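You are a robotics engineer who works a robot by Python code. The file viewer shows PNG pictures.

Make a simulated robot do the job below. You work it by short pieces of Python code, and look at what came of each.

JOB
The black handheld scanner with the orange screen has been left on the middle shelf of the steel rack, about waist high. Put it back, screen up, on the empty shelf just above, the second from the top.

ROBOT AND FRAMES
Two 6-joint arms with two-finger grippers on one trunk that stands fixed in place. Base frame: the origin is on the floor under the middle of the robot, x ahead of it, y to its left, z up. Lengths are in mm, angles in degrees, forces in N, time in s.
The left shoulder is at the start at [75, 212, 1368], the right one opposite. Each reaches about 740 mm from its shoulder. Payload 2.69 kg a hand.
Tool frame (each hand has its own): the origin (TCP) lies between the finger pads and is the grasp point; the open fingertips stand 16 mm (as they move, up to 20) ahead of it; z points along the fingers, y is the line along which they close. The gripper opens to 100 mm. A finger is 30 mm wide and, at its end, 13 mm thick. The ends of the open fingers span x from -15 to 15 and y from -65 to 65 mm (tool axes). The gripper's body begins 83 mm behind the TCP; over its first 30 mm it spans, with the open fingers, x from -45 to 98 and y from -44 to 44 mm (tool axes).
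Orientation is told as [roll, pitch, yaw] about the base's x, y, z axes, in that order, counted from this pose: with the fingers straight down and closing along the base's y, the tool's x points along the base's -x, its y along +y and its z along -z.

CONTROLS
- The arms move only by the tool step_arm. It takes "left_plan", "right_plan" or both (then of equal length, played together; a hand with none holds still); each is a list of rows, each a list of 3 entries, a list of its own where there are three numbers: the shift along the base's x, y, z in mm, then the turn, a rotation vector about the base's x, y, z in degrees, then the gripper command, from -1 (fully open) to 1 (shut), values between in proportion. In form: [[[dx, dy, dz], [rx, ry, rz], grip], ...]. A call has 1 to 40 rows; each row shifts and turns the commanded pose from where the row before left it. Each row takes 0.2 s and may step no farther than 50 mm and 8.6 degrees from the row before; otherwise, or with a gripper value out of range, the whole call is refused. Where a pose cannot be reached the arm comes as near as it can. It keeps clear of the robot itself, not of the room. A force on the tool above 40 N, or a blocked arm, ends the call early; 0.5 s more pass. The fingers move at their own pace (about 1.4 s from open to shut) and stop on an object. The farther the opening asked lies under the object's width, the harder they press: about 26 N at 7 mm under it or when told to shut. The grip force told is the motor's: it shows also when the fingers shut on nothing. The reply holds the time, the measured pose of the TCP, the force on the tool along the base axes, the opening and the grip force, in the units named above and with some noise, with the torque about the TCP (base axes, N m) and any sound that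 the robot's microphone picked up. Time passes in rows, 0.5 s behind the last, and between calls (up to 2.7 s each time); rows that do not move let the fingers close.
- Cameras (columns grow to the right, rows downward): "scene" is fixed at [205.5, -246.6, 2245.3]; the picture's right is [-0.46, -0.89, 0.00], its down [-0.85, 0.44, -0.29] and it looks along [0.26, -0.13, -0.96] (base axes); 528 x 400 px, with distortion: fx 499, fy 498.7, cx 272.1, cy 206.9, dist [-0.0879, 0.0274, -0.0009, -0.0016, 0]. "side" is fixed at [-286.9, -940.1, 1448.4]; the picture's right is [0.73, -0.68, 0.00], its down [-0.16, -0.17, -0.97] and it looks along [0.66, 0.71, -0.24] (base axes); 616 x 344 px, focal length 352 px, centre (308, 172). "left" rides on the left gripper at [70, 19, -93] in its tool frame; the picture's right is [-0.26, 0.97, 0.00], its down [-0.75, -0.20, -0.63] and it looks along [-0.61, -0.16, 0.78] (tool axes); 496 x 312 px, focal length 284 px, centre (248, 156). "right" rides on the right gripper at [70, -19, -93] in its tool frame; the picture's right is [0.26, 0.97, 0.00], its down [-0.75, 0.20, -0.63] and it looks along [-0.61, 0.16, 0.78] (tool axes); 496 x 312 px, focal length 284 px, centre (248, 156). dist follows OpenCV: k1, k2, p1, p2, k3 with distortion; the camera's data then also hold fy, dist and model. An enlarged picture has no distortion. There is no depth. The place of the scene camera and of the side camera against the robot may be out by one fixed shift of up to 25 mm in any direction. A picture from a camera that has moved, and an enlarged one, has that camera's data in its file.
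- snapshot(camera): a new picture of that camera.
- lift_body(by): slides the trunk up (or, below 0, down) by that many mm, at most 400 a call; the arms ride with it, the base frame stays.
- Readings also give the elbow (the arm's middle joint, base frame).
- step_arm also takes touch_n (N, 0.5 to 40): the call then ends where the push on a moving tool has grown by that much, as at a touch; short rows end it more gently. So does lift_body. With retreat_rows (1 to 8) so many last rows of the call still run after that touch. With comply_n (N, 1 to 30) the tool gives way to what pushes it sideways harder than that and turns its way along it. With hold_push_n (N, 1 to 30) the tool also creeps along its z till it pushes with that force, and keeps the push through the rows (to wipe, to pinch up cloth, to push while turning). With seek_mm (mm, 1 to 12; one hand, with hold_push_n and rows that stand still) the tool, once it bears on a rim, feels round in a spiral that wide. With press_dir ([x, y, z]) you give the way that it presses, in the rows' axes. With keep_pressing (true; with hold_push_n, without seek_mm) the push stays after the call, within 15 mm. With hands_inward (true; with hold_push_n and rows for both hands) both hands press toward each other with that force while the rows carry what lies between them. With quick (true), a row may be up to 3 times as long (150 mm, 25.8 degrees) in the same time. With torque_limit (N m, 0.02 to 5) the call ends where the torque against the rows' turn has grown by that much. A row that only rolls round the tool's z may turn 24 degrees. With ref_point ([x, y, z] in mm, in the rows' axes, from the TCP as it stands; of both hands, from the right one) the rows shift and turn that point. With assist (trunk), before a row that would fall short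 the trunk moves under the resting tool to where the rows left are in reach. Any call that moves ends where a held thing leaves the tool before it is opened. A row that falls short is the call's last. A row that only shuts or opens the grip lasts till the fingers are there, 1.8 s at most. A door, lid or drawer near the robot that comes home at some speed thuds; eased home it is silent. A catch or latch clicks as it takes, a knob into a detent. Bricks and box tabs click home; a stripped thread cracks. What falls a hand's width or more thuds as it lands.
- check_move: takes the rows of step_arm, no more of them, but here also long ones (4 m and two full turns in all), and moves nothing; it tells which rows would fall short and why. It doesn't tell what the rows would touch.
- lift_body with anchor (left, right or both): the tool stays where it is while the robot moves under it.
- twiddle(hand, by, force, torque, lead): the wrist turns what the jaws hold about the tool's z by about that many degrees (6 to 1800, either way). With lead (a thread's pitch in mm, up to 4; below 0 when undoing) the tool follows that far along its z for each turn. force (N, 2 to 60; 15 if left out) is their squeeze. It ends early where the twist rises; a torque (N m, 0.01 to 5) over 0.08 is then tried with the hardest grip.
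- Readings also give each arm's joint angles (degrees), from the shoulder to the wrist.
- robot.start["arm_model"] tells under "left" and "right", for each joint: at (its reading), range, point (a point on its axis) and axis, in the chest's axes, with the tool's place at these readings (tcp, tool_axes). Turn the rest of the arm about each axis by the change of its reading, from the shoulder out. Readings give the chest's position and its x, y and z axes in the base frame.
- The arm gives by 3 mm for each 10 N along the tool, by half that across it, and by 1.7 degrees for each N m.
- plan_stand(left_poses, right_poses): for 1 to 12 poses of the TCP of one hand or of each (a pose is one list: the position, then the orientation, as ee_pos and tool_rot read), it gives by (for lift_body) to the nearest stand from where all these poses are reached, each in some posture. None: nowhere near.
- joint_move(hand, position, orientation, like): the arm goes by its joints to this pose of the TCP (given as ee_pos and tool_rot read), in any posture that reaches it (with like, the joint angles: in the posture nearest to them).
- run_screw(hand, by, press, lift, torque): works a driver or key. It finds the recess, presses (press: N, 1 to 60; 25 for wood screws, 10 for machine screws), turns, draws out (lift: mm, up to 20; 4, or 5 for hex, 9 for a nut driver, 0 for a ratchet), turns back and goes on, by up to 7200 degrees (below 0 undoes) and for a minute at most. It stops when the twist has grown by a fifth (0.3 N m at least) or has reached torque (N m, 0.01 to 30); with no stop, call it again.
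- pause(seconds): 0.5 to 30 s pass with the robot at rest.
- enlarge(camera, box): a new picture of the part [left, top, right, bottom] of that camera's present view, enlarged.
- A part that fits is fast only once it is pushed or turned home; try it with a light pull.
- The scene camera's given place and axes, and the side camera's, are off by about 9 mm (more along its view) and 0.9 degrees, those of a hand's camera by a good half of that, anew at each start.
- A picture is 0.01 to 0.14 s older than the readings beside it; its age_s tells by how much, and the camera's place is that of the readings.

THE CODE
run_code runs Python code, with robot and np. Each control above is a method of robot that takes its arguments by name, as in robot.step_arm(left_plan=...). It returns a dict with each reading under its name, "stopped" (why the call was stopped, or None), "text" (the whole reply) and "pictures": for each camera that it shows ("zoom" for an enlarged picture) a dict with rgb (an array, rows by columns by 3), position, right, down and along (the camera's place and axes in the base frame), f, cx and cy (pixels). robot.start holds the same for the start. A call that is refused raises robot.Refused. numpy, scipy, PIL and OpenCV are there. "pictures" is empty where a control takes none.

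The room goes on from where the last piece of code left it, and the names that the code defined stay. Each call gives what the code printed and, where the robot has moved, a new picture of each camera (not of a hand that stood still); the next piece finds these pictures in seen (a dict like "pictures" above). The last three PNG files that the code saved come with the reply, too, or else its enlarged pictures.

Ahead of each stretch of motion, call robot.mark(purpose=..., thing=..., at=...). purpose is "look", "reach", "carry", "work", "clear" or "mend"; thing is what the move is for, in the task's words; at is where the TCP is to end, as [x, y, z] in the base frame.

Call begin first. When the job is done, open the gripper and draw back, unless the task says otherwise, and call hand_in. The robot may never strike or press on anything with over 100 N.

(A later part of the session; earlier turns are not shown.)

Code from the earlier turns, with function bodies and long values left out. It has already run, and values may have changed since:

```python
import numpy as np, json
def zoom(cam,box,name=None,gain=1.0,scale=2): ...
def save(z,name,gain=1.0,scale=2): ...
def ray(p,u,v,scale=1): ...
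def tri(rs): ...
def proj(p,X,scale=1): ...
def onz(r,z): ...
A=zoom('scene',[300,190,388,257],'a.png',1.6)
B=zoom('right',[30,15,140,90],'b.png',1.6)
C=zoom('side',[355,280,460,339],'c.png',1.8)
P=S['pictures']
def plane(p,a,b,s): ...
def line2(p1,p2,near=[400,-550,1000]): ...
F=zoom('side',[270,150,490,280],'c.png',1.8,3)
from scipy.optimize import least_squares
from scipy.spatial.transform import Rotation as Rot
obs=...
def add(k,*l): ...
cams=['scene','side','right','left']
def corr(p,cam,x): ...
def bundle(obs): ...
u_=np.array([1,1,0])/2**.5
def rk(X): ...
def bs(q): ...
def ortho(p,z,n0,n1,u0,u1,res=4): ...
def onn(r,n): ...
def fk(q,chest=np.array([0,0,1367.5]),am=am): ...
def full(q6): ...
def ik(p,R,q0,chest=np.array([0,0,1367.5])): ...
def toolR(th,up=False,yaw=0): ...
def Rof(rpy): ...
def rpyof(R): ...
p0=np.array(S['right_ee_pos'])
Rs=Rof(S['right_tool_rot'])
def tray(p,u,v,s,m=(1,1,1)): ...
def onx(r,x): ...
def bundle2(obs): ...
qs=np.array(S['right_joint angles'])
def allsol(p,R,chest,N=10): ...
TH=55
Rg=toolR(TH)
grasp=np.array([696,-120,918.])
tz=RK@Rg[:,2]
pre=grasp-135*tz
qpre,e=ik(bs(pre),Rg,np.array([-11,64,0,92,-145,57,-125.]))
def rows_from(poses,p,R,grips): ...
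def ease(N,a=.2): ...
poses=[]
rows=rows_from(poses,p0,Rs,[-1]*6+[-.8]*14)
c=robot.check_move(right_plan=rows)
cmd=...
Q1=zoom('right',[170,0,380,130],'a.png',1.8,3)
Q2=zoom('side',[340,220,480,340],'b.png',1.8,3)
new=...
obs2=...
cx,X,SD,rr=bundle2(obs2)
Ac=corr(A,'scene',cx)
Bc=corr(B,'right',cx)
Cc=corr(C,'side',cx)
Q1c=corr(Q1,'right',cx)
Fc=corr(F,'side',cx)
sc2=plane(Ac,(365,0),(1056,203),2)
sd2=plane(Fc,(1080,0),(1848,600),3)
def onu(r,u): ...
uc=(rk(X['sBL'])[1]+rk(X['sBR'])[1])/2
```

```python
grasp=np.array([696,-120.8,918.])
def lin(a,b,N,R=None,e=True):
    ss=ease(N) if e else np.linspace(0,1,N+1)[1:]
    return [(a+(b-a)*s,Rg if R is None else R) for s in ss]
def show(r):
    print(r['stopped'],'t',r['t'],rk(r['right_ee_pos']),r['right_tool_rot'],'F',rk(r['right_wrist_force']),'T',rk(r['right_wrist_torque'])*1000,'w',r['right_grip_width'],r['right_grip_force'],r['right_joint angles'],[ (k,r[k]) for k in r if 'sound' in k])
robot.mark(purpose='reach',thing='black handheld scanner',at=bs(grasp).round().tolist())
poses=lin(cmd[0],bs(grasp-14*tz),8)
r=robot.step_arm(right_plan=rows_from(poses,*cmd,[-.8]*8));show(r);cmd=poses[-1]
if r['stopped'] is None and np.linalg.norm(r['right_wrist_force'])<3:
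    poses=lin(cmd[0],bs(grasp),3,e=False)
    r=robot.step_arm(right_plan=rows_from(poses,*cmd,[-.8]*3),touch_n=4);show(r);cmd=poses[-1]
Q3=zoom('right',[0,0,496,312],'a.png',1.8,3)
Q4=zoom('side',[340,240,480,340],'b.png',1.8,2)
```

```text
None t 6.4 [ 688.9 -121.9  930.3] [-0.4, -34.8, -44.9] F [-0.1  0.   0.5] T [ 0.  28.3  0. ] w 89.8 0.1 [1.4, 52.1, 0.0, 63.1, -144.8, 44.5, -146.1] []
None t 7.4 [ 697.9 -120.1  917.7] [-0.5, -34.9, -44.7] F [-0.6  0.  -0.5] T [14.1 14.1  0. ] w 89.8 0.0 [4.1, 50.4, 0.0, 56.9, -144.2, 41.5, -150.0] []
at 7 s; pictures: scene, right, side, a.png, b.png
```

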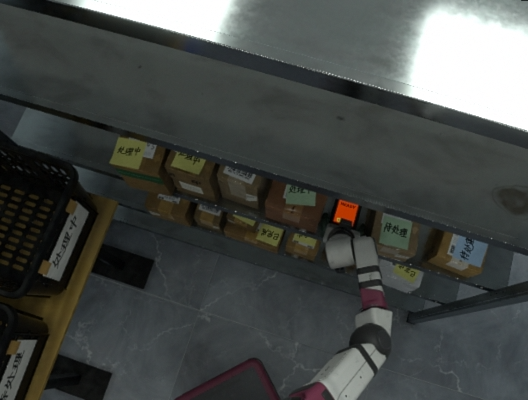

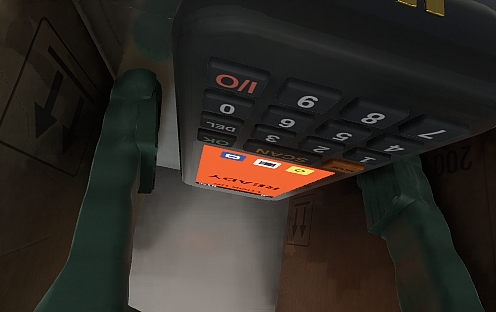

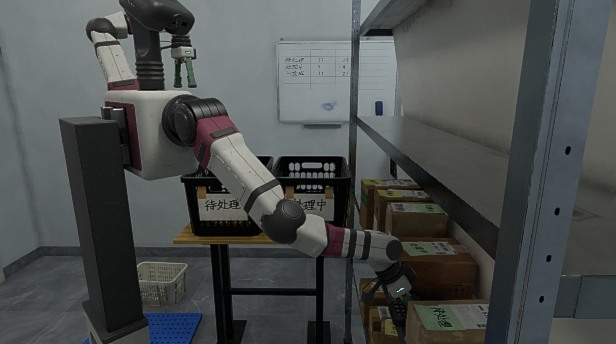

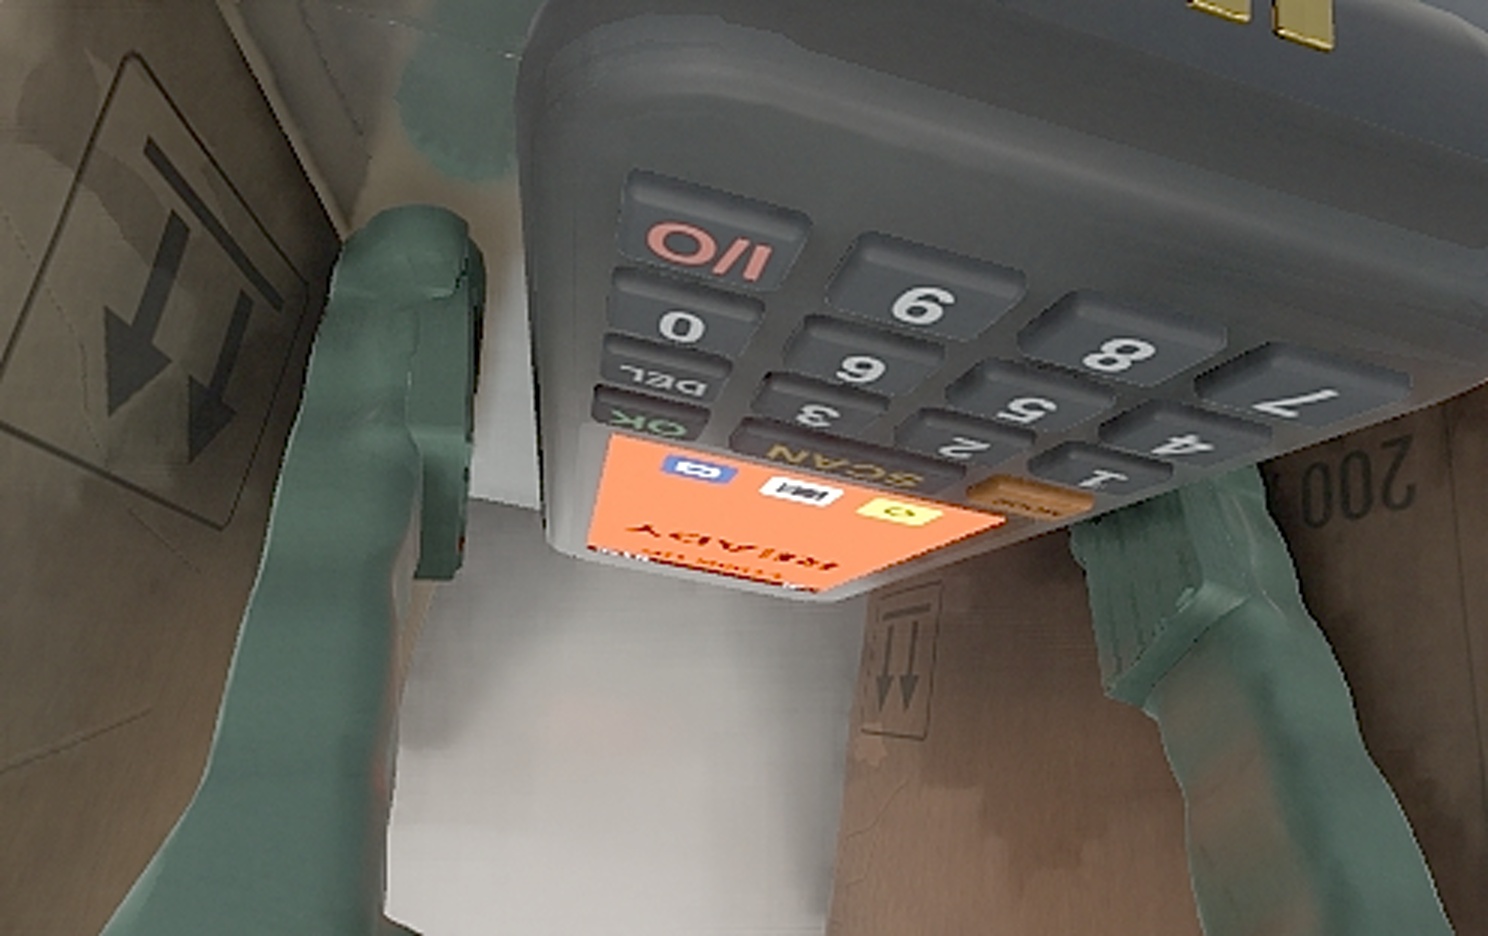

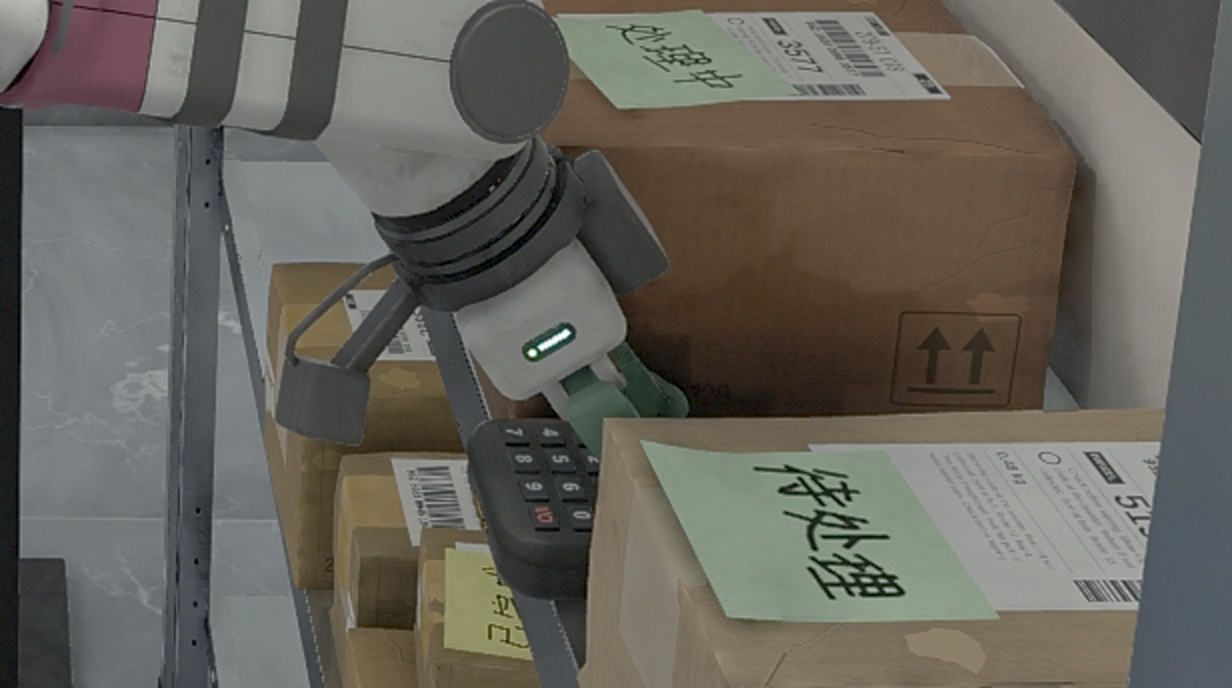

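```python
def pnp(p,d,s=3):
    pc=corr(p,'right',cx);c0=bs([719,-120.7,907])
    def f(x):
        R=Rot.from_rotvec(np.radians(bs(x[3:]))).as_matrix()
        return np.ravel([proj(pc,c0+bs(x[:3])+R@(X[k]-c0),s)-uv for k,uv in d.items()])
    x0=np.r_[rk(p['position']-Q3['position']),0,0,0]
    so=least_squares(f,x0);return so.x,np.abs(so.fun).max()
print(pnp(Q3,{'IO':(708,251),'9':(924,304),'8':(1121,354),'7':(1297,402),'0':(681,327),'6':(860,368),'5':(1024,408),'4':(1180,446),'sBL':(1007,518),'sBR':(611,434),'yel':(899,513),'blu':(698,468)}))
from scipy.interpolate import PchipInterpolator
# n,u,z,yaw
W=np.array([[693,-120.8,938,0],[668,-120.8,990,0],[628,-118,1045,0],[575,-75,1110,10],[535,15,1185,28],[520,75,1260,38],[520,82,1320,40],[548,72,1358,37],[620,50,1360,22],[695,25,1350,5],[730,15,1335,0]])
def spline(W,N):
    d=np.r_[0,np.cumsum(np.linalg.norm(np.diff(W*[1,1,1,3],axis=0),axis=1))];return PchipInterpolator(d/d[-1],W)(ease(N))
path=spline(W,30)
corn=np.array([[a,b,c] for a in (632,807) for b in (-158,-83) for c in (893.5,921)])-grasp
q=np.array(r['right_joint angles'])
for w in path:
    q,e=ik(bs(w[:3]),toolR(TH,False,w[3]),q);cs=w[:3]+corn@Rot.from_euler('z',w[3],degrees=True).as_matrix().T
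    ps=fk(q)[2]
    print(w,q,round(e,1),'nmax %.0f zmin %.0f'%(cs[:,0].max(),cs[:,2].min()),rk(ps[3]),rk(ps[5]))
poses=[(bs(W[0,:3]),Rg)]+[(bs(w[:3]),toolR(TH,False,w[3])) for w in path]+[(bs([730,15,1316]),Rg)]
print(robot.check_move(right_plan=rows_from(poses,*cmd,[1]*32))['text'])
```

```text
(array([-0.8,  0.4, -0.9, -0.2,  0.1, -0.3]), np.float64(4.26998273311051))
[ 691.1 -120.8  942.9    0. ] [   1.    53.9    0.    65.4 -143.6   46.1 -145. ] 0.0 nmax 802 zmin 918 [ 386.3 -242.3 1198.5] [ 573.4 -120.8 1110.8]
[ 687.  -120.8  952.7    0. ] [  -0.4   55.4    0.    69.1 -143.4   48.  -142.8] 0.0 nmax 798 zmin 928 [ 385.3 -249.8 1204.1] [ 569.3 -120.8 1120.6]
[ 680.3 -120.8  967.1    0. ] [  -2.4   57.8    0.    74.2 -143.    50.6 -139.4] 0.0 nmax 791 zmin 943 [ 384.2 -260.5 1213.3] [ 562.6 -120.8 1135. ]
[ 670.4 -120.8  985.8    0. ] [  -5.    61.2    0.    80.6 -142.    53.5 -135. ] 0.0 nmax 781 zmin 961 [ 383.5 -273.6 1227.3] [ 552.8 -120.8 1153.7]
[ 656.1 -120.5 1008.3    0. ] [  -8.2   65.8    0.    88.2 -140.6   56.5 -129.2] 0.0 nmax 767 zmin 984 [ 383.5 -288.4 1247.7] [ 538.5 -120.5 1176.2]
[ 637.  -119.  1033.5    0. ] [ -12.    71.8    0.    96.7 -138.7   59.2 -121.5] 0.0 nmax 748 zmin 1009 [ 385.  -302.4 1276.2] [ 519.3 -119.  1201.4]
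[ 618.4 -115.1 1056.9    0.5] [ -15.1   78.3    0.   104.1 -136.5   60.6 -114.3] 0.0 nmax 730 zmin 1032 [ 388.7 -310.5 1307.4] [ 500.8 -116.1 1224.8]
[ 599.8 -102.5 1078.5    3.5] [ -17.2   84.4    0.   110.8 -134.2   60.6 -109.5] 0.0 nmax 713 zmin 1054 [ 393.8 -312.1 1337.2] [ 482.4 -109.6 1246.4]
[ 583.   -85.  1098.8    7.7] [ -17.7   89.8    0.   116.4 -131.8   60.1 -106.8] 0.0 nmax 698 zmin 1074 [ 399.7 -308.7 1363.4] [ 466.4 -100.8 1266.6]
[ 569.9  -67.5 1118.    11.6] [ -16.7   94.2    0.   120.6 -129.2   59.9 -105.6] 0.0 nmax 686 zmin 1093 [ 405.  -302.7 1384.6] [ 454.6  -91.2 1285.8]
[ 558.7  -47.2 1135.4   15.9] [ -13.4   95.9    0.   123.6 -126.3   61.2 -107.3] 0.0 nmax 676 zmin 1111 [ 409.3 -297.3 1392.9] [ 445.5  -79.4 1303.3]
[ 548.9  -24.7 1152.1   20.4] [  -8.1   94.6    0.   125.8 -123.3   64.8 -111.8] 0.0 nmax 666 zmin 1128 [ 414.1 -292.9 1387.5] [ 438.6  -65.8 1320. ]
[ 540.5   -2.  1169.5   24.8] [  -1.4   91.4    0.   127.  -120.3   70.1 -117.2] 0.0 nmax 657 zmin 1145 [ 420.9 -286.2 1374.1] [ 433.8  -51.4 1337.4]
[ 533.8   19.  1189.    28.7] [   6.    87.8    0.   127.5 -117.4   76.2 -122.1] 0.0 nmax 649 zmin 1164 [ 429.9 -275.3 1359.8] [ 430.6  -37.5 1356.9]
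[ 527.4   41.6 1210.6   32.4] [  14.8   82.3    0.   127.3 -115.3   84.7 -126.9] 0.0 nmax 641 zmin 1186 [ 442.8 -255.6 1340.3] [ 428.   -21.4 1378.5]
[ 522.1   62.7 1234.2   35.7] [  23.6   76.9    0.   126.2 -113.7   93.1 -130.9] 0.0 nmax 634 zmin 1210 [ 456.8 -229.2 1326.2] [ 426.7   -6.1 1402.1]
[ 520.    75.  1260.2   38. ] [  30.7   74.7    0.   124.2 -111.2   98.5 -133.5] 0.0 nmax 630 zmin 1236 [ 467.2 -209.2 1328.2] [ 427.3    2.6 1428.1]
[ 520.    80.1 1291.9   39.4] [  37.5   74.7    0.   121.4 -107.7  102.8 -135.4] 0.0 nmax 629 zmin 1267 [ 474.9 -195.5 1341.8] [ 429.1    5.4 1459.7]
[ 520.2   81.9 1323.1   40. ] [  44.2   74.4    0.   118.2 -105.2  107.5 -136.8] 0.0 nmax 629 zmin 1299 [ 481.2 -182.  1355.9] [ 430.1    6.3 1490.9]
[ 537.9   75.5 1352.8   38.2] [  48.9   75.8    0.   111.8 -104.6  110.1 -140.4] 0.0 nmax 648 zmin 1328 [ 483.1 -178.5 1372.2] [ 445.5    2.8 1520.7]
[ 561.2   67.8 1358.8   34.9] [  49.    76.8    0.   107.2 -106.8  109.7 -142.9] 0.0 nmax 673 zmin 1334 [ 482.  -181.9 1375.8] [ 464.6    0.5 1526.7]
[ 587.8   59.8 1359.7   29.3] [  49.3   76.2    0.   102.6 -111.6  110.6 -143.8] 0.0 nmax 703 zmin 1335 [ 482.8 -179.5 1374.6] [ 485.2    2.3 1527.5]
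[ 615.3   51.5 1360.    23. ] [  50.3   74.9    0.    97.7 -117.6  111.8 -144.6] 0.0 nmax 732 zmin 1335 [ 484.8 -173.2 1372.5] [ 507.1    5.5 1527.9]
[ 640.9   43.1 1359.    17.1] [  51.4   73.5    0.    92.9 -123.6  112.5 -145.4] 0.0 nmax 758 zmin 1335 [ 486.8 -166.3 1370.5] [ 528.5    8.4 1526.9]
[ 665.4   34.7 1355.8   11.2] [  52.5   71.9    0.    88.1 -129.9  112.7 -145.9] 0.0 nmax 781 zmin 1331 [ 488.9 -158.4 1368. ] [ 550.    11.9 1523.7]
[ 686.4   27.7 1351.8    6.6] [  53.5   70.4    0.    83.6 -135.2  112.  -146.7] 0.0 nmax 801 zmin 1327 [ 490.6 -151.1 1366.2] [ 569.5   14.2 1519.7]
[ 703.6   22.4 1347.5    3.6] [  54.3   69.3    0.    79.5 -139.   110.6 -147.7] 0.0 nmax 817 zmin 1323 [ 491.8 -145.4 1365. ] [ 586.2   15.1 1515.4]
[ 716.8   18.6 1341.8    1.7] [  54.6   68.5    0.    76.4 -141.6  109.  -148.6] 0.0 nmax 829 zmin 1317 [ 492.5 -141.6 1363.3] [ 599.2   15.2 1509.6]
[ 725.6   16.2 1337.3    0.5] [  54.8   67.9    0.    74.2 -143.2  107.7 -149.1] 0.0 nmax 837 zmin 1313 [ 492.9 -139.  1362.1] [ 608.    15.1 1505.1]
[ 730.   15. 1335.    0.] [  54.9   67.6    0.    73.1 -143.9  107.  -149.5] 0.0 nmax 841 zmin 1310 [ 493.2 -137.7 1361.5] [ 612.4   15.  1502.9]
every row is in reach
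at 7 s; pictures: scene, side
```

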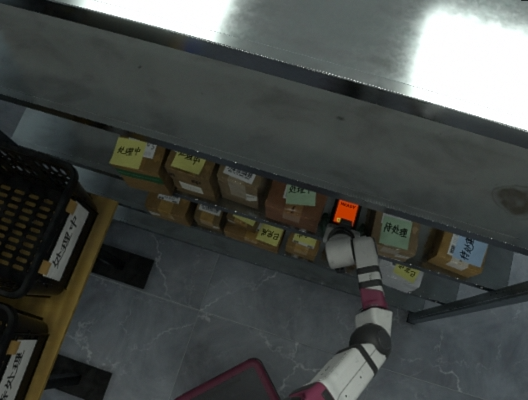

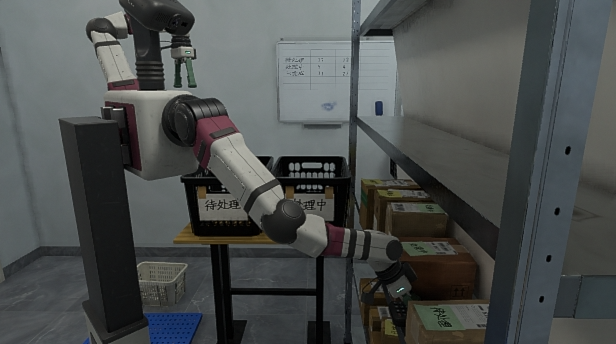

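```python
r=robot.step_arm(right_plan=[[[0,0,0],[0,0,0],1]]);show(r)
if 66<r['right_grip_width']<80 and r['right_grip_force']>15:
    robot.mark(purpose='carry',thing='black handheld scanner',at=bs([730,15,1318]).round().tolist())
    poses=lin(cmd[0],bs(W[0,:3]),4)
    r=robot.step_arm(right_plan=rows_from(poses,*cmd,[1]*4));show(r);cmd=poses[-1]
Q5=zoom('right',[0,0,496,312],'a.png',1.8,3)
Q6=zoom('side',[340,240,480,340],'b.png',1.8,2)
```

```text
None t 8.9 [ 696.2 -121.6  918.4] [-0.3, -34.8, -44.9] F [-0.6  0.5  1.1] T [-21.2  21.2  10. ] w 78.0 25.7 [4.1, 50.4, 0.0, 57.0, -144.2, 41.5, -150.0] []
None t 10.3 [ 693.7 -120.1  938.3] [-0.1, -35.0, -44.9] F [-0.1 -1.  -1.7] T [  7.1  21.2 -20. ] w 78.0 25.1 [1.5, 53.2, 0.0, 63.9, -144.0, 45.2, -145.8] []
at 10 s; pictures: scene, right, side, a.png, b.png
```

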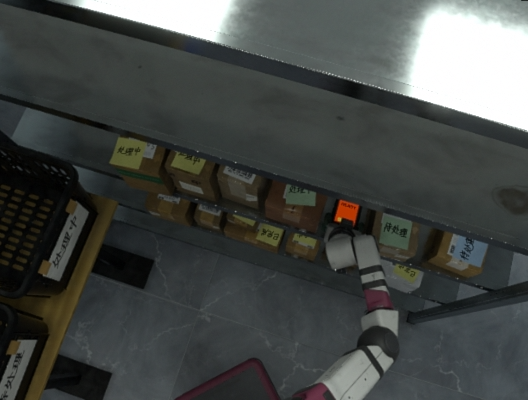

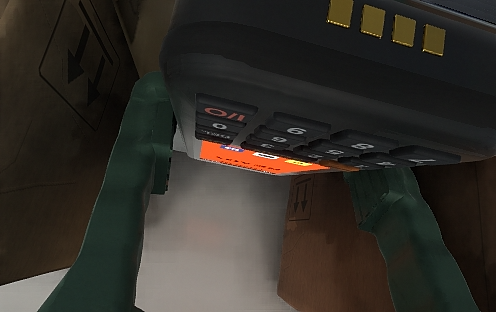

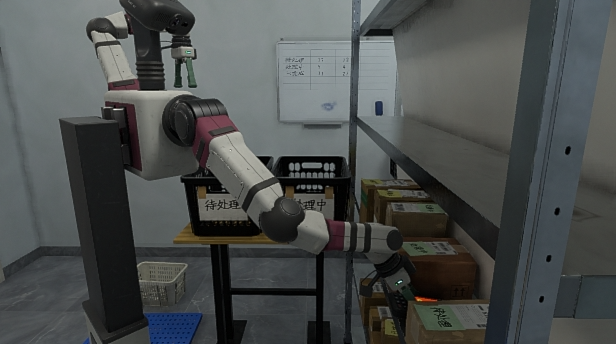

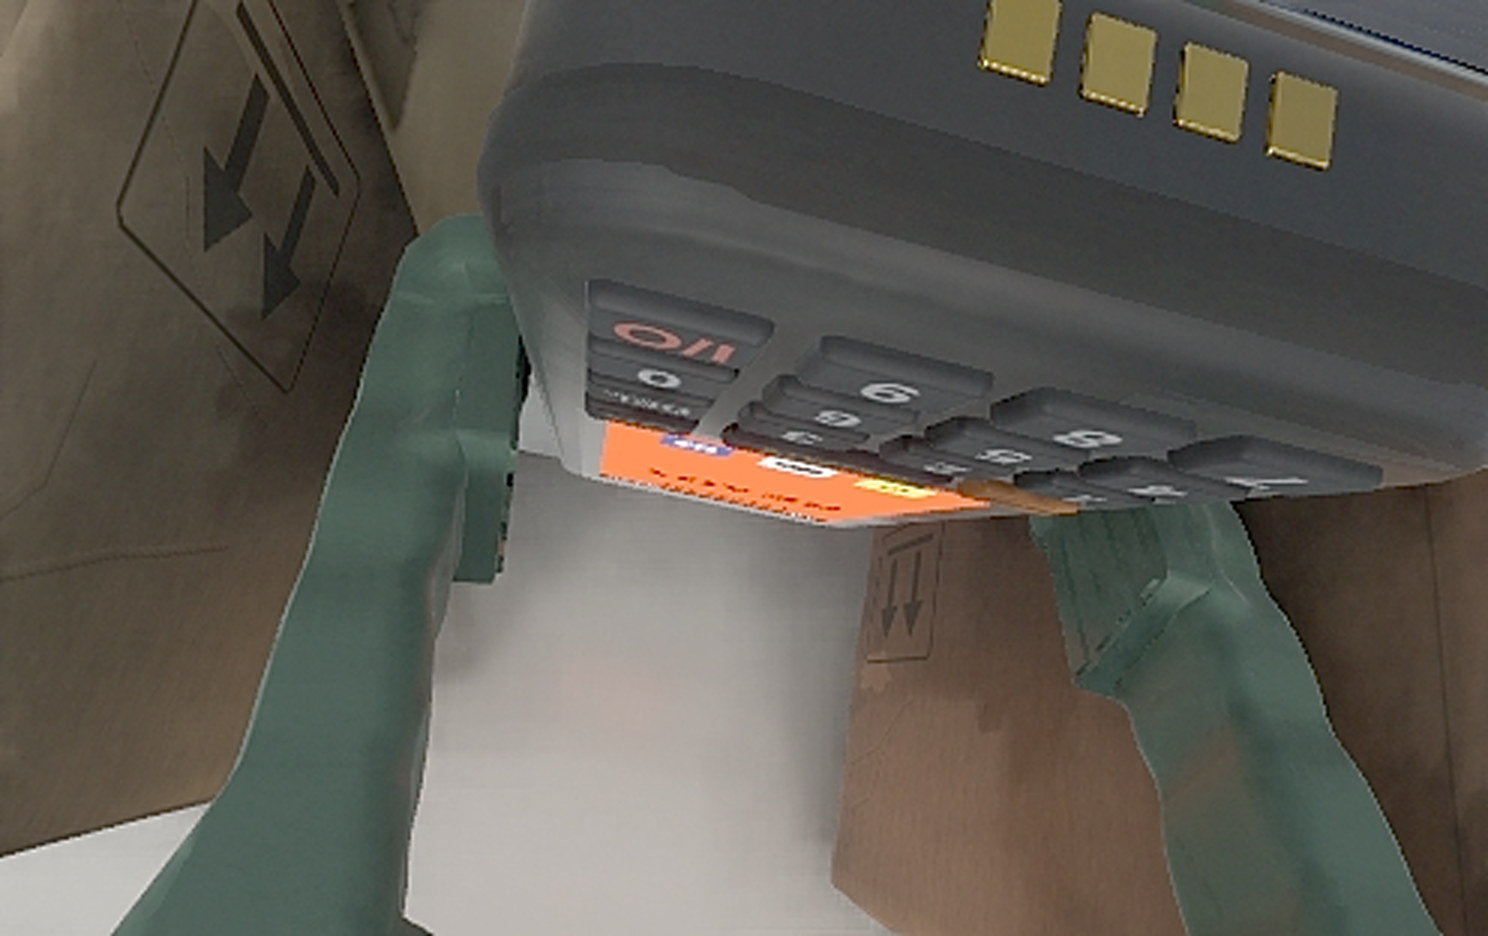

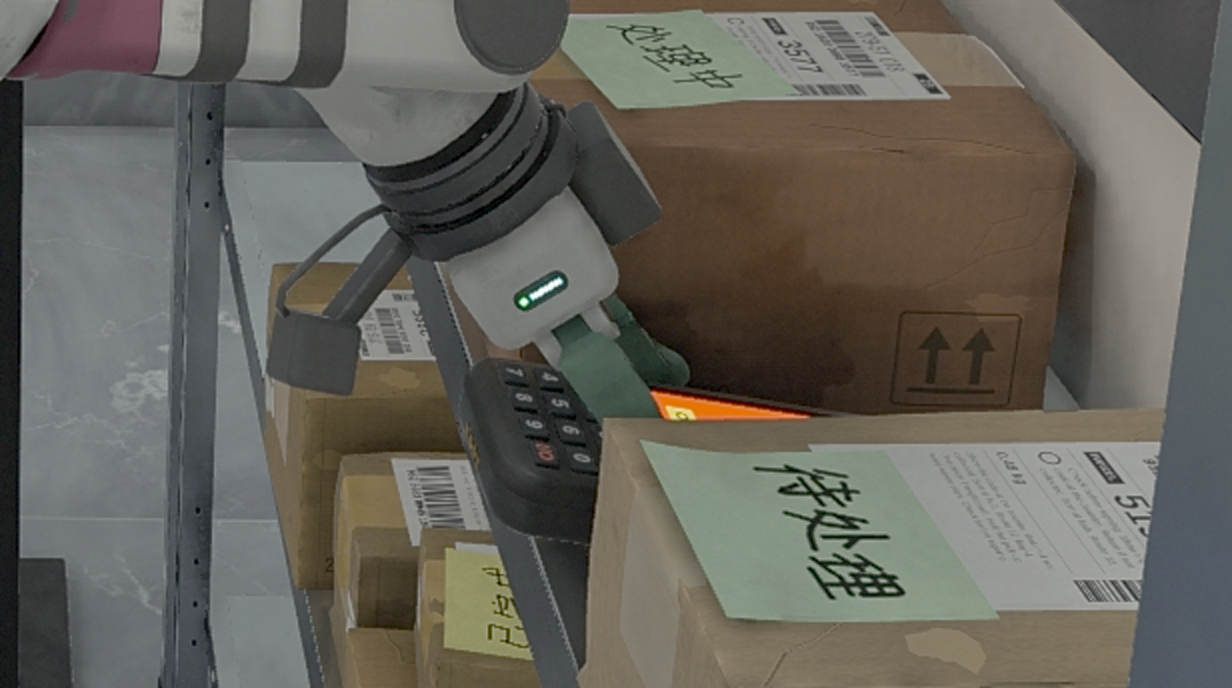

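```python
x,e=pnp(Q5,{'IO':(675,342),'9':(889,392),'8':(1088,438),'7':(1272,483),'0':(659,378),'6':(837,418),'5':(1003,456),'4':(1160,491),'yel':(894,488),'blu':(697,445)})
print(x,e)
c0=np.array([719,-120.7,907]);Rr=Rot.from_rotvec(np.radians(x[3:])).as_matrix()
for p in ([803,-120.7,893.5],[636,-120.7,893.5],[696,-120.7,908]): print(p,c0+x[:3]+Rr@(np.array(p)-c0))
dt=rk(Q5['position']-Q3['position']);print(dt)
Aa=(Rr-np.eye(3))[np.ix_([0,2],[0,2])];print('pivot',c0[[0,2]]+np.linalg.solve(Aa,(np.array([-3,0,20])-x[:3]+[-.8,.4,-.9])[[0,2]]))
r=robot.pause(seconds=1.0);show(r)
Q7=zoom('right',[0,0,496,312],'a.png',1.8,3)
Q8=zoom('side',[355,270,465,332],'b.png',2,2)
Q9=zoom('scene',[300,180,388,247],'c.png',1.8,2)
```

```text
[-6.  -0.5 13.7  0.1  9.8  0.2] 6.360003592464182
[803, -120.7, 893.5] [ 793.5 -121.   893.2]
[636, -120.7, 893.5] [ 628.9 -121.4  921.5]
[696, -120.7, 908] [ 690.5 -121.3  925.6]
[-3.6 -0.6 19.9]
pivot [686.6 917.2]
None t 11.3 [ 693.5 -120.   938.4] [-0.1, -35.0, -44.9] F [-0.6  0.  -1.5] T [ -7.1  -7.1 -20. ] w 78.0 25.5 [1.5, 53.2, 0.0, 64.0, -144.0, 45.1, -145.8] []
at 11 s; pictures: scene, side, a.png, b.png, c.png
```

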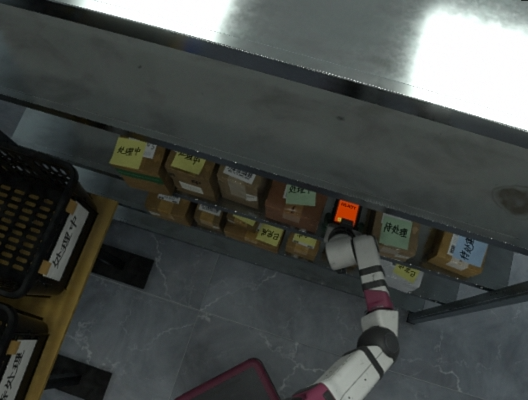

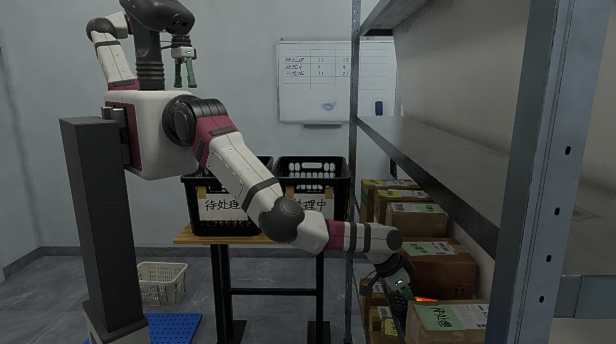

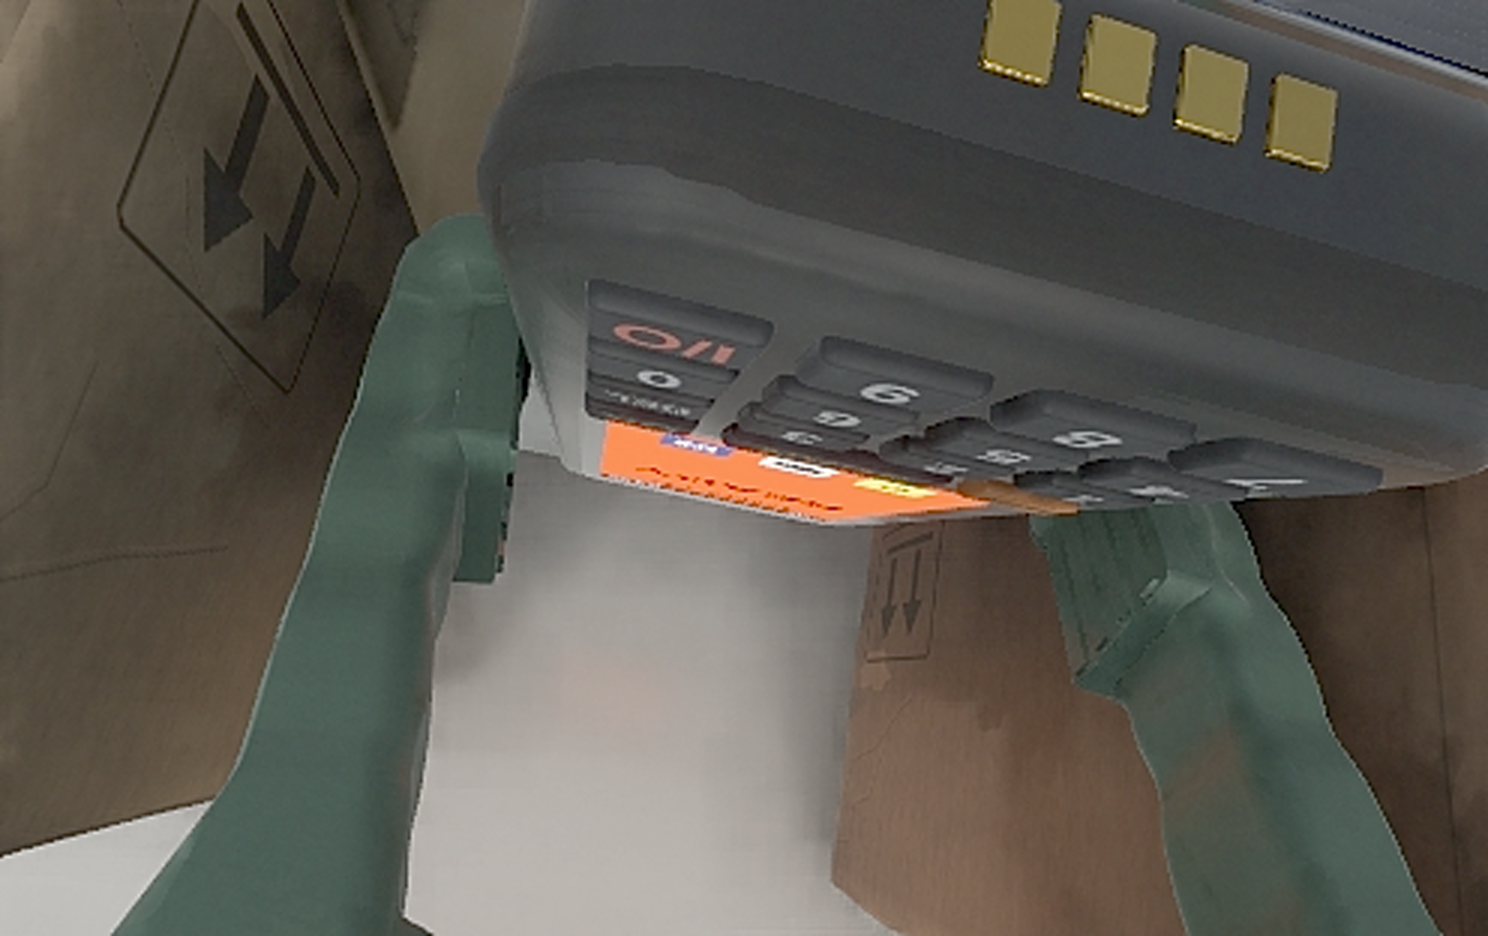

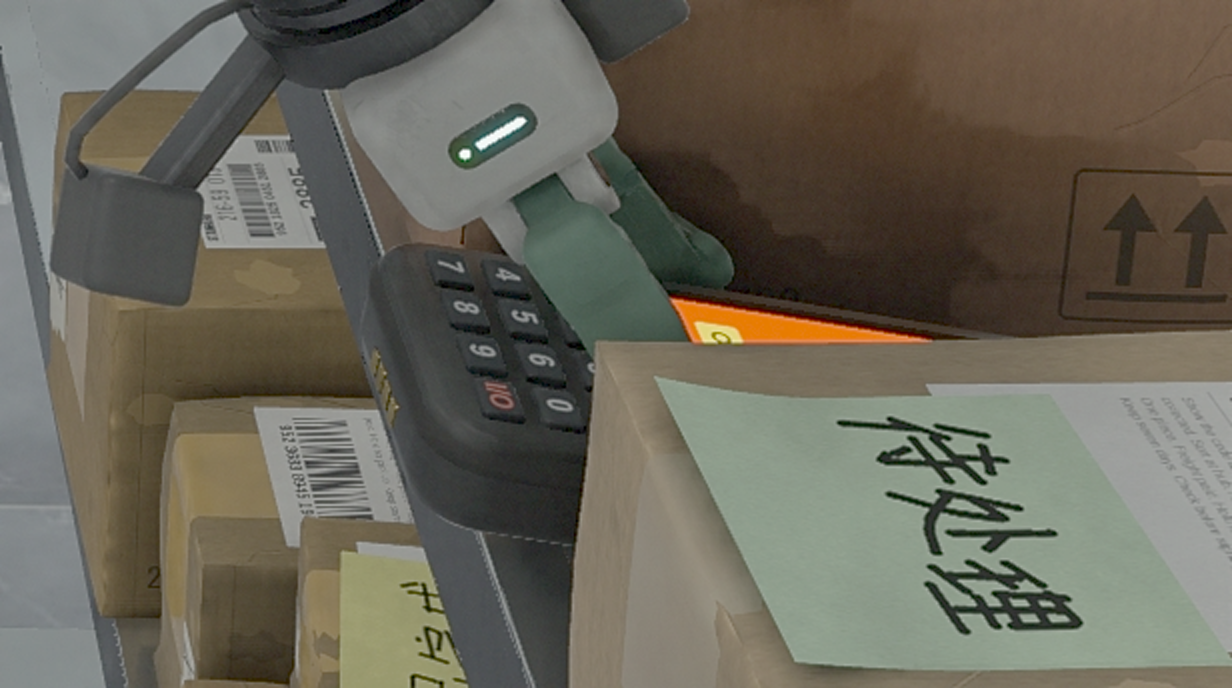

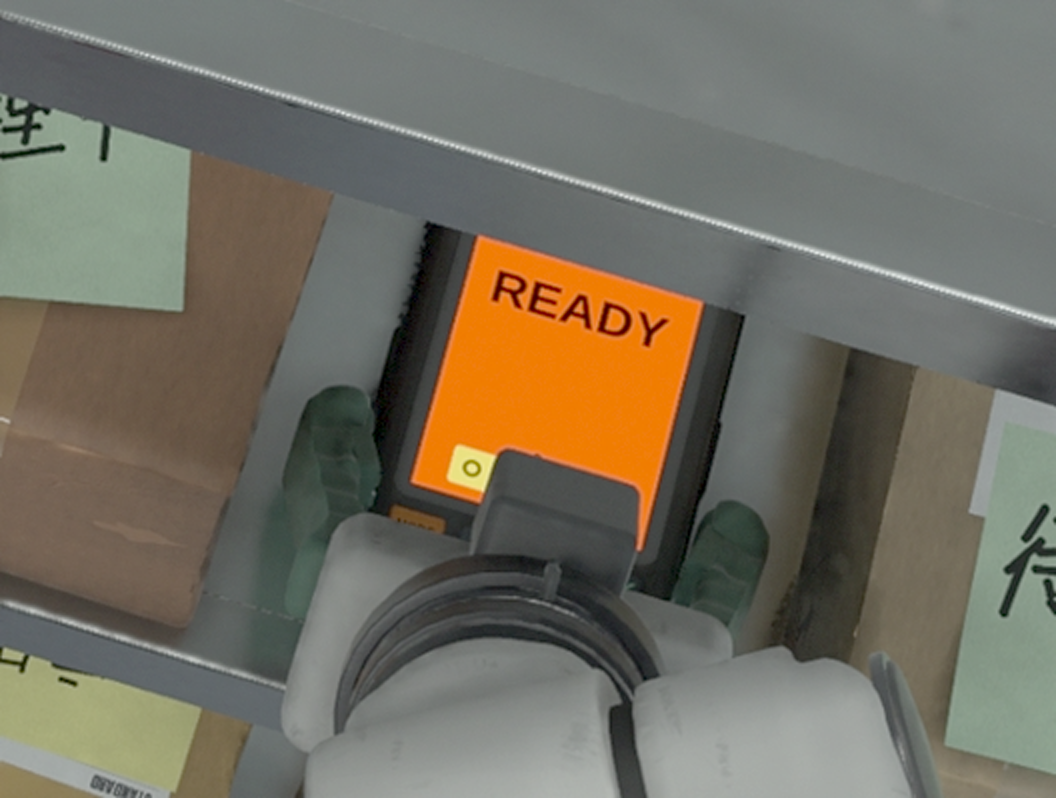

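```python
qn=np.array(r['right_joint angles'])
for th in (78,84,90):
  for dz in (0,-60,-120,-180):
    ch=np.array([-1.5,-1.2,1367.5+dz])
    q,e=ik(bs([700,-120.8,915]),toolR(th),qn,ch);print('pick',th,dz,q,round(e,1),rk(fk(q,ch)[2][3]))
ch=np.array([-1.5,-1.2,1367.5])
for th in (70,78,84,90):
  for u in (-160,-120,-80,-40,0,40):
    q,e=ik(bs([736,u,1316]),toolR(th),np.array([55,75,0,60,-130,100,-150.]),ch);print('place',th,u,q,round(e,1),rk(fk(q,ch)[2][3]))
```

```text
pick 78 0 [  21.1   50.9    0.    30.4 -131.5   58.  -172. ] 9.7 [ 435.5 -170.7 1212.2]
pick 78 -60 [  18.7   57.4    0.    41.8 -127.1   68.5 -168.7] 0.0 [ 438.8 -196.8 1173. ]
pick 78 -120 [  16.9   64.2    0.    52.4 -122.9   76.9 -163. ] 0.0 [ 441.7 -219.2 1139. ]
pick 78 -180 [  17.7   70.9    0.    58.2 -118.3   83.8 -159.7] 0.0 [ 447.1 -232.  1110.1]
pick 84 0 [  24.    50.9    0.    27.3 -132.9   62.2 -172. ] 20.9 [ 442.4 -161.3 1218.4]
pick 84 -60 [  23.9   56.8    0.    34.3 -128.6   72.7 -172. ] 6.0 [ 449.6 -179.4 1180.4]
pick 84 -120 [  23.6   62.8    0.    42.4 -124.7   81.9 -169.3] 0.0 [ 454.3 -197.2 1144.3]
pick 84 -180 [  24.3   68.9    0.    49.1 -121.    89.7 -165.8] 0.0 [ 458.3 -210.9 1111.4]
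pick 90 0 [  26.4   51.     0.    24.5 -134.    66.  -172. ] 32.9 [ 447.9 -153.6 1224. ]
pick 90 -60 [  27.    56.4    0.    30.8 -130.5   76.5 -172. ] 18.0 [ 455.6 -168.9 1185.5]
pick 90 -120 [  28.6   61.8    0.    35.4 -127.5   85.8 -172. ] 7.5 [ 463.  -180.4 1150.4]
pick 90 -180 [  31.8   66.9    0.    38.4 -125.7   94.3 -172. ] 0.9 [ 470.  -187.  1117.9]
place 70 -160 [  42.9   87.5    0.    47.7 -121.4  100.8 -172. ] 0.5 [ 462.3 -225.1 1402.4]
place 70 -120 [  48.5   82.3    0.    50.9 -127.7  104.4 -167.9] 0.0 [ 473.8 -202.8 1394. ]
place 70 -80 [  53.7   76.8    0.    52.8 -134.   107.3 -164.7] 0.0 [ 484.  -176.5 1387.3]
place 70 -40 [  58.7   71.     0.    53.2 -140.4  109.5 -162.4] 0.0 [ 492.  -146.8 1383.2]
place 70 0 [  63.6   65.1    0.    51.8 -146.8  110.5 -160.8] 0.0 [ 496.9 -114.7 1382.4]
place 70 40 [  68.5   59.3    0.    48.6 -153.1  110.2 -159.7] 0.0 [ 498.1  -81.3 1385.7]
place 78 -160 [  48.1   85.1    0.    44.5 -126.8  106.7 -172. ] 17.2 [ 468.7 -212.3 1403.1]
place 78 -120 [  56.4   79.3    0.    42.9 -135.4  110.  -172. ] 9.2 [ 481.4 -181.9 1401.4]
place 78 -80 [  63.5   73.5    0.    40.1 -143.3  111.6 -172. ] 2.5 [ 490.3 -149.8 1403.9]
place 78 -40 [  68.7   68.1    0.    38.  -149.1  112.  -170.4] 0.0 [ 495.1 -120.  1406.7]
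place 78 0 [  73.2   62.9    0.    35.3 -154.2  111.3 -168.2] 0.0 [ 496.7  -90.7 1411.2]
place 78 40 [  79.    57.6    0.    29.1 -159.8  108.4 -166.7] 0.0 [ 494.1  -59.3 1423.2]
place 84 -160 [  51.3   83.7    0.    41.9 -130.2  110.4 -172. ] 29.8 [ 472.5 -203.8 1404.4]
place 84 -120 [  59.2   78.     0.    39.8 -138.3  113.  -172. ] 21.8 [ 483.8 -173.7 1404.7]
place 84 -80 [  66.3   72.5    0.    36.3 -145.8  113.9 -172. ] 15.0 [ 491.4 -142.1 1409.4]
place 84 -40 [  73.2   67.     0.    30.8 -153.   113.  -172. ] 9.5 [ 494.8 -109.6 1419.4]
place 84 0 [  81.1   61.6    0.    21.7 -160.3  109.3 -172. ] 5.8 [ 492.7  -76.4 1438.1]
place 84 40 [  86.5   57.2    0.    14.6 -164.   104.9 -170.5] 8.1 [ 487.7  -50.8 1452.9]
place 90 -160 [  54.1   82.4    0.    39.3 -133.2  113.8 -172. ] 42.5 [ 475.6 -196.  1406.2]
place 90 -120 [  61.6   77.1    0.    36.4 -140.6  115.  -172. ] 34.5 [ 485.5 -166.9 1408.1]
place 90 -80 [  69.1   71.6    0.    31.6 -148.3  115.  -172. ] 27.8 [ 492.  -134.8 1415.8]
place 90 -40 [  75.9   66.4    0.    26.1 -155.2  114.2 -172. ] 22.2 [ 494.1 -103.7 1427.6]
place 90 0 [  83.6   61.4    0.    16.8 -161.8  109.8 -172. ] 19.3 [ 490.7  -73.2 1447.4]
place 90 40 [  88.1   57.6    0.    10.9 -164.   105.7 -171.3] 22.1 [ 486.1  -51.4 1459.5]
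at 11 s; pictures: none, as the robot has not moved
```

```python
for n in (668,675,685):
 for th in (87,90):
  for dz in (0,-60,-100,-140,-180):
    ch=np.array([-1.5,-1.2,1367.5+dz])
    q,e=ik(bs([n,-120.8,915]),toolR(th),qn,ch);print('pick',n,th,dz,q,round(e,1))
for dz,pts_ in ((-140,[[675,-121,930,90,0],[620,-121,940,90,0],[570,-121,950,90,0],[535,-121,960,90,0],[525,-70,980,88,0],[525,-20,1020,86,0]]),
                (0,[[525,-121,1100,90,0],[525,-20,1160,86,0],[525,0,1250,82,0],[525,0,1345,80,0],[525,-30,1345,80,0],[525,-30,1345,90,0],[525,-10,1345,80,15],[600,-20,1350,80,0],[680,-20,1345,80,0],[736,-20,1335,78,0],[736,-20,1315,78,0]])):
    ch=np.array([-1.5,-1.2,1367.5+dz]);q=np.array([25,65,0,50,-120,85,-165.])
    for w in pts_:
        q,e=ik(bs(w[:3]),toolR(w[3],False,w[4]),np.array([30,65,0,70,-115,90,-150.]),ch);print(dz,w,q,round(e,1),rk(fk(q,ch)[2][3]))
```

```text
pick 668 87 0 [  20.4   51.4    0.    32.1 -129.8   67.7 -172. ] 9.3
pick 668 87 -60 [  18.4   57.7    0.    42.6 -125.1   77.7 -168.8] 0.0
pick 668 87 -100 [  17.1   62.2    0.    49.9 -121.8   83.3 -164.8] 0.0
pick 668 87 -140 [  16.9   66.7    0.    55.  -118.4   88.  -161.9] 0.0
pick 668 87 -180 [  17.8   71.     0.    58.2 -115.1   92.4 -159.8] 0.0
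pick 668 90 0 [  21.9   51.3    0.    30.3 -130.6   69.6 -172. ] 15.1
pick 668 90 -60 [  21.9   57.2    0.    36.9 -126.1   79.7 -172. ] 0.5
pick 668 90 -100 [  20.4   61.5    0.    44.7 -122.9   85.7 -167.9] 0.0
pick 668 90 -140 [  20.1   65.7    0.    50.2 -119.7   90.8 -164.9] 0.0
pick 668 90 -180 [  21.    69.9    0.    53.7 -116.8   95.4 -162.7] 0.0
pick 675 87 0 [  21.5   51.3    0.    30.7 -130.6   67.  -172. ] 13.0
pick 675 87 -60 [  20.8   57.3    0.    38.7 -126.    77.1 -171. ] 0.0
pick 675 87 -100 [  19.2   61.7    0.    46.6 -122.9   83.  -166.8] 0.0
pick 675 87 -140 [  19.    66.1    0.    51.9 -119.8   88.  -163.8] 0.0
pick 675 87 -180 [  19.8   70.3    0.    55.4 -116.8   92.6 -161.7] 0.0
pick 675 90 0 [  23.    51.2    0.    29.  -131.4   68.9 -172. ] 18.9
pick 675 90 -60 [  23.1   57.     0.    35.5 -127.1   79.1 -172. ] 4.2
pick 675 90 -100 [  22.7   61.     0.    41.  -124.3   85.2 -170.1] 0.0
pick 675 90 -140 [  22.3   65.2    0.    46.9 -121.3   90.6 -166.9] 0.0
pick 675 90 -180 [  23.2   69.2    0.    50.6 -118.6   95.5 -164.7] 0.0
pick 685 87 0 [  23.1   51.1    0.    28.7 -131.8   65.9 -172. ] 18.4
pick 685 87 -60 [  23.    57.     0.    35.5 -127.4   76.2 -172. ] 3.7
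pick 685 87 -100 [  22.5   61.1    0.    41.5 -124.7   82.4 -169.8] 0.0
pick 685 87 -140 [  22.1   65.3    0.    47.3 -121.8   87.8 -166.6] 0.0
pick 685 87 -180 [  23.    69.3    0.    51.  -119.2   92.6 -164.5] 0.0
pick 685 90 0 [  24.4   51.1    0.    27.1 -132.5   67.8 -172. ] 24.4
pick 685 90 -60 [  24.7   56.8    0.    33.6 -128.5   78.1 -172. ] 9.7
pick 685 90 -100 [  25.6   60.5    0.    36.8 -126.1   84.3 -172. ] 2.2
pick 685 90 -140 [  25.8   64.4    0.    41.7 -123.7   90.1 -169.9] 0.0
pick 685 90 -180 [  26.6   68.2    0.    45.9 -121.4   95.3 -167.7] 0.0
-140 [675, -121, 930, 90, 0] [  22.5   66.7    0.    48.5 -120.2   92.5 -166. ] 0.0 [ 454.3 -210.2 1138.8]
-140 [620, -121, 940, 90, 0] [   7.2   73.2    0.    70.8 -107.9   91.1 -151.3] 0.0 [ 428.3 -261.  1149.1]
-140 [570, -121, 950, 90, 0] [  -5.5   81.4    0.    86.8  -98.3   84.3 -139.8] 0.0 [ 410.5 -294.4 1182.4]
-140 [535, -121, 960, 90, 0] [ -16.    90.7    0.    96.9  -90.6   74.7 -132.7] 0.0 [ 402.6 -307.6 1227.3]
-140 [525, -70, 980, 88, 0] [  -0.7   81.6    0.   103.5 -100.    90.2 -121.8] 0.0 [ 418.9 -285.6 1185.2]
-140 [525, -20, 1020, 86, 0] [  16.6   72.2    0.   105.5 -106.2  108.1 -115.5] 0.0 [ 445.5 -237.1 1154.1]
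0 [525, -121, 1100, 90, 0] [ -19.3   93.4    0.    99.5  -88.8   71.1 -130.9] 0.0 [ 401.2 -308.5 1380.6]
0 [525, -20, 1160, 86, 0] [  16.6   72.2    0.   105.5 -106.2  108.1 -115.5] 0.0 [ 445.5 -237.1 1294.1]
0 [525, 0, 1250, 82, 0] [  29.9   77.9    0.   106.8  -98.5  115.  -110.2] 9.8 [ 464.1 -221.  1340.8]
0 [525, 0, 1345, 80, 0] [  39.2   89.4    0.   103.3  -87.3  115.  -111.2] 29.7 [ 456.9 -234.4 1404.1]
0 [525, -30, 1345, 80, 0] [  36.2   94.3    0.   101.8  -84.8  115.  -114.3] 14.2 [ 445.8 -248.2 1420.1]
0 [525, -30, 1345, 90, 0] [  33.2   94.5    0.    95.5  -78.9  115.  -117.6] 25.0 [ 444.3 -251.2 1417.2]
0 [525, -10, 1345, 80, 15] [  38.8   90.4    0.   101.9  -86.   115.  -127.1] 18.1 [ 454.9 -237.1 1407.5]
0 [600, -20, 1350, 80, 0] [  40.7   87.1    0.    86.8  -99.   115.  -129.9] 31.1 [ 461.9 -226.7 1397.3]
0 [680, -20, 1345, 80, 0] [  53.3   75.8    0.    64.1 -122.8  115.  -151.3] 34.1 [ 485.  -173.6 1382.9]
0 [736, -20, 1335, 78, 0] [  75.6   65.4    0.    33.7 -155.3  112.6 -171.2] 0.0 [ 494.7  -99.6 1424.7]
0 [736, -20, 1315, 78, 0] [  70.6   65.5    0.    37.2 -151.4  111.8 -169.1] 0.0 [ 496.4 -105.9 1407.4]
at 11 s; pictures: none, as the robot has not moved
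```

```python
ch=np.array([-1.5,-1.2,1367.5])
for th in (72,78):
  for n,z in ((530,1150),(530,1250),(530,1345),(590,1355),(650,1355),(700,1348),(736,1335),(736,1316)):
    s=''
    for u in (-50,-80,-110,-140):
        q,e=ik(bs([n,u,z]),toolR(th),np.array([45,75,0,70,-115,100,-150.]),ch)
        s+=' | %d: q1 %.0f q2 %.0f q4 %.0f q6 %.0f q7 %.0f e%.0f'%(u,q[0],q[1],q[3],q[5],q[6],e)
    print(th,n,z,s)
```

```text
72 530 1150  | -50: q1 2 q2 87 q4 118 q6 88 q7 -107 e0 | -80: q1 -21 q2 113 q4 116 q6 55 q7 -103 e1 | -110: q1 -24 q2 113 q4 115 q6 57 q7 -104 e20 | -140: q1 -26 q2 113 q4 113 q6 57 q7 -105 e38
72 530 1250  | -50: q1 5 q2 110 q4 114 q6 81 q7 -109 e4 | -80: q1 4 q2 110 q4 112 q6 84 q7 -111 e24 | -110: q1 2 q2 110 q4 110 q6 87 q7 -113 e44 | -140: q1 1 q2 110 q4 106 q6 89 q7 -117 e63
72 530 1345  | -50: q1 30 q2 104 q4 106 q6 107 q7 -115 e0 | -80: q1 25 q2 109 q4 103 q6 105 q7 -119 e19 | -110: q1 25 q2 109 q4 99 q6 109 q7 -123 e38 | -140: q1 24 q2 110 q4 95 q6 112 q7 -128 e57
72 590 1355  | -50: q1 39 q2 93 q4 92 q6 115 q7 -129 e7 | -80: q1 25 q2 106 q4 90 q6 102 q7 -132 e0 | -110: q1 20 q2 110 q4 85 q6 101 q7 -137 e16 | -140: q1 20 q2 110 q4 79 q6 104 q7 -143 e31
72 650 1355  | -50: q1 45 q2 85 q4 78 q6 115 q7 -143 e13 | -80: q1 43 q2 89 q4 75 q6 115 q7 -146 e3 | -110: q1 36 q2 96 q4 73 q6 110 q7 -149 e0 | -140: q1 14 q2 110 q4 70 q6 94 q7 -153 e2
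72 700 1348  | -50: q1 55 q2 77 q4 62 q6 115 q7 -157 e9 | -80: q1 53 q2 81 q4 61 q6 115 q7 -160 e3 | -110: q1 50 q2 85 q4 59 q6 113 q7 -162 e0 | -140: q1 44 q2 90 q4 57 q6 110 q7 -165 e0
72 736 1335  | -50: q1 64 q2 72 q4 48 q6 112 q7 -167 e0 | -80: q1 61 q2 76 q4 47 q6 111 q7 -169 e0 | -110: q1 58 q2 80 q4 46 q6 109 q7 -171 e0 | -140: q1 52 q2 84 q4 47 q6 107 q7 -172 e4
72 736 1316  | -50: q1 60 q2 72 q4 50 q6 110 q7 -165 e0 | -80: q1 56 q2 76 q4 50 q6 109 q7 -167 e0 | -110: q1 53 q2 80 q4 48 q6 107 q7 -169 e0 | -140: q1 49 q2 84 q4 47 q6 105 q7 -172 e1
78 530 1150  | -50: q1 4 q2 84 q4 112 q6 91 q7 -112 e0 | -80: q1 -16 q2 105 q4 111 q6 65 q7 -113 e0 | -110: q1 -23 q2 111 q4 109 q6 60 q7 -116 e17 | -140: q1 -25 q2 110 q4 105 q6 61 q7 -120 e35
78 530 1250  | -50: q1 7 q2 106 q4 109 q6 86 q7 -114 e0 | -80: q1 3 q2 109 q4 106 q6 86 q7 -118 e19 | -110: q1 2 q2 109 q4 103 q6 89 q7 -121 e39 | -140: q1 -0 q2 109 q4 99 q6 91 q7 -126 e57
78 530 1345  | -50: q1 35 q2 97 q4 101 q6 115 q7 -117 e2 | -80: q1 24 q2 108 q4 98 q6 106 q7 -123 e13 | -110: q1 23 q2 109 q4 94 q6 110 q7 -127 e31 | -140: q1 22 q2 109 q4 89 q6 113 q7 -133 e49
78 590 1355  | -50: q1 38 q2 93 q4 88 q6 115 q7 -131 e16 | -80: q1 35 q2 97 q4 85 q6 115 q7 -135 e3 | -110: q1 19 q2 109 q4 81 q6 103 q7 -141 e6 | -140: q1 18 q2 110 q4 75 q6 106 q7 -147 e20
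78 650 1355  | -50: q1 45 q2 86 q4 74 q6 115 q7 -144 e25 | -80: q1 42 q2 89 q4 72 q6 115 q7 -148 e16 | -110: q1 40 q2 93 q4 68 q6 115 q7 -152 e7 | -140: q1 36 q2 96 q4 64 q6 114 q7 -157 e0
78 700 1348  | -50: q1 57 q2 76 q4 56 q6 115 q7 -160 e22 | -80: q1 54 q2 80 q4 55 q6 115 q7 -162 e17 | -110: q1 53 q2 84 q4 53 q6 115 q7 -166 e11 | -140: q1 52 q2 87 q4 50 q6 115 q7 -171 e5
78 736 1335  | -50: q1 71 q2 69 q4 37 q6 113 q7 -172 e2 | -80: q1 66 q2 74 q4 40 q6 113 q7 -172 e6 | -110: q1 61 q2 78 q4 42 q6 112 q7 -172 e11 | -140: q1 56 q2 83 q4 44 q6 111 q7 -172 e17
78 736 1316  | -50: q1 68 q2 69 q4 38 q6 112 q7 -171 e0 | -80: q1 64 q2 73 q4 40 q6 112 q7 -172 e3 | -110: q1 58 q2 78 q4 42 q6 111 q7 -172 e7 | -140: q1 52 q2 82 q4 44 q6 109 q7 -172 e13
at 11 s; pictures: none, as the robot has not moved
```

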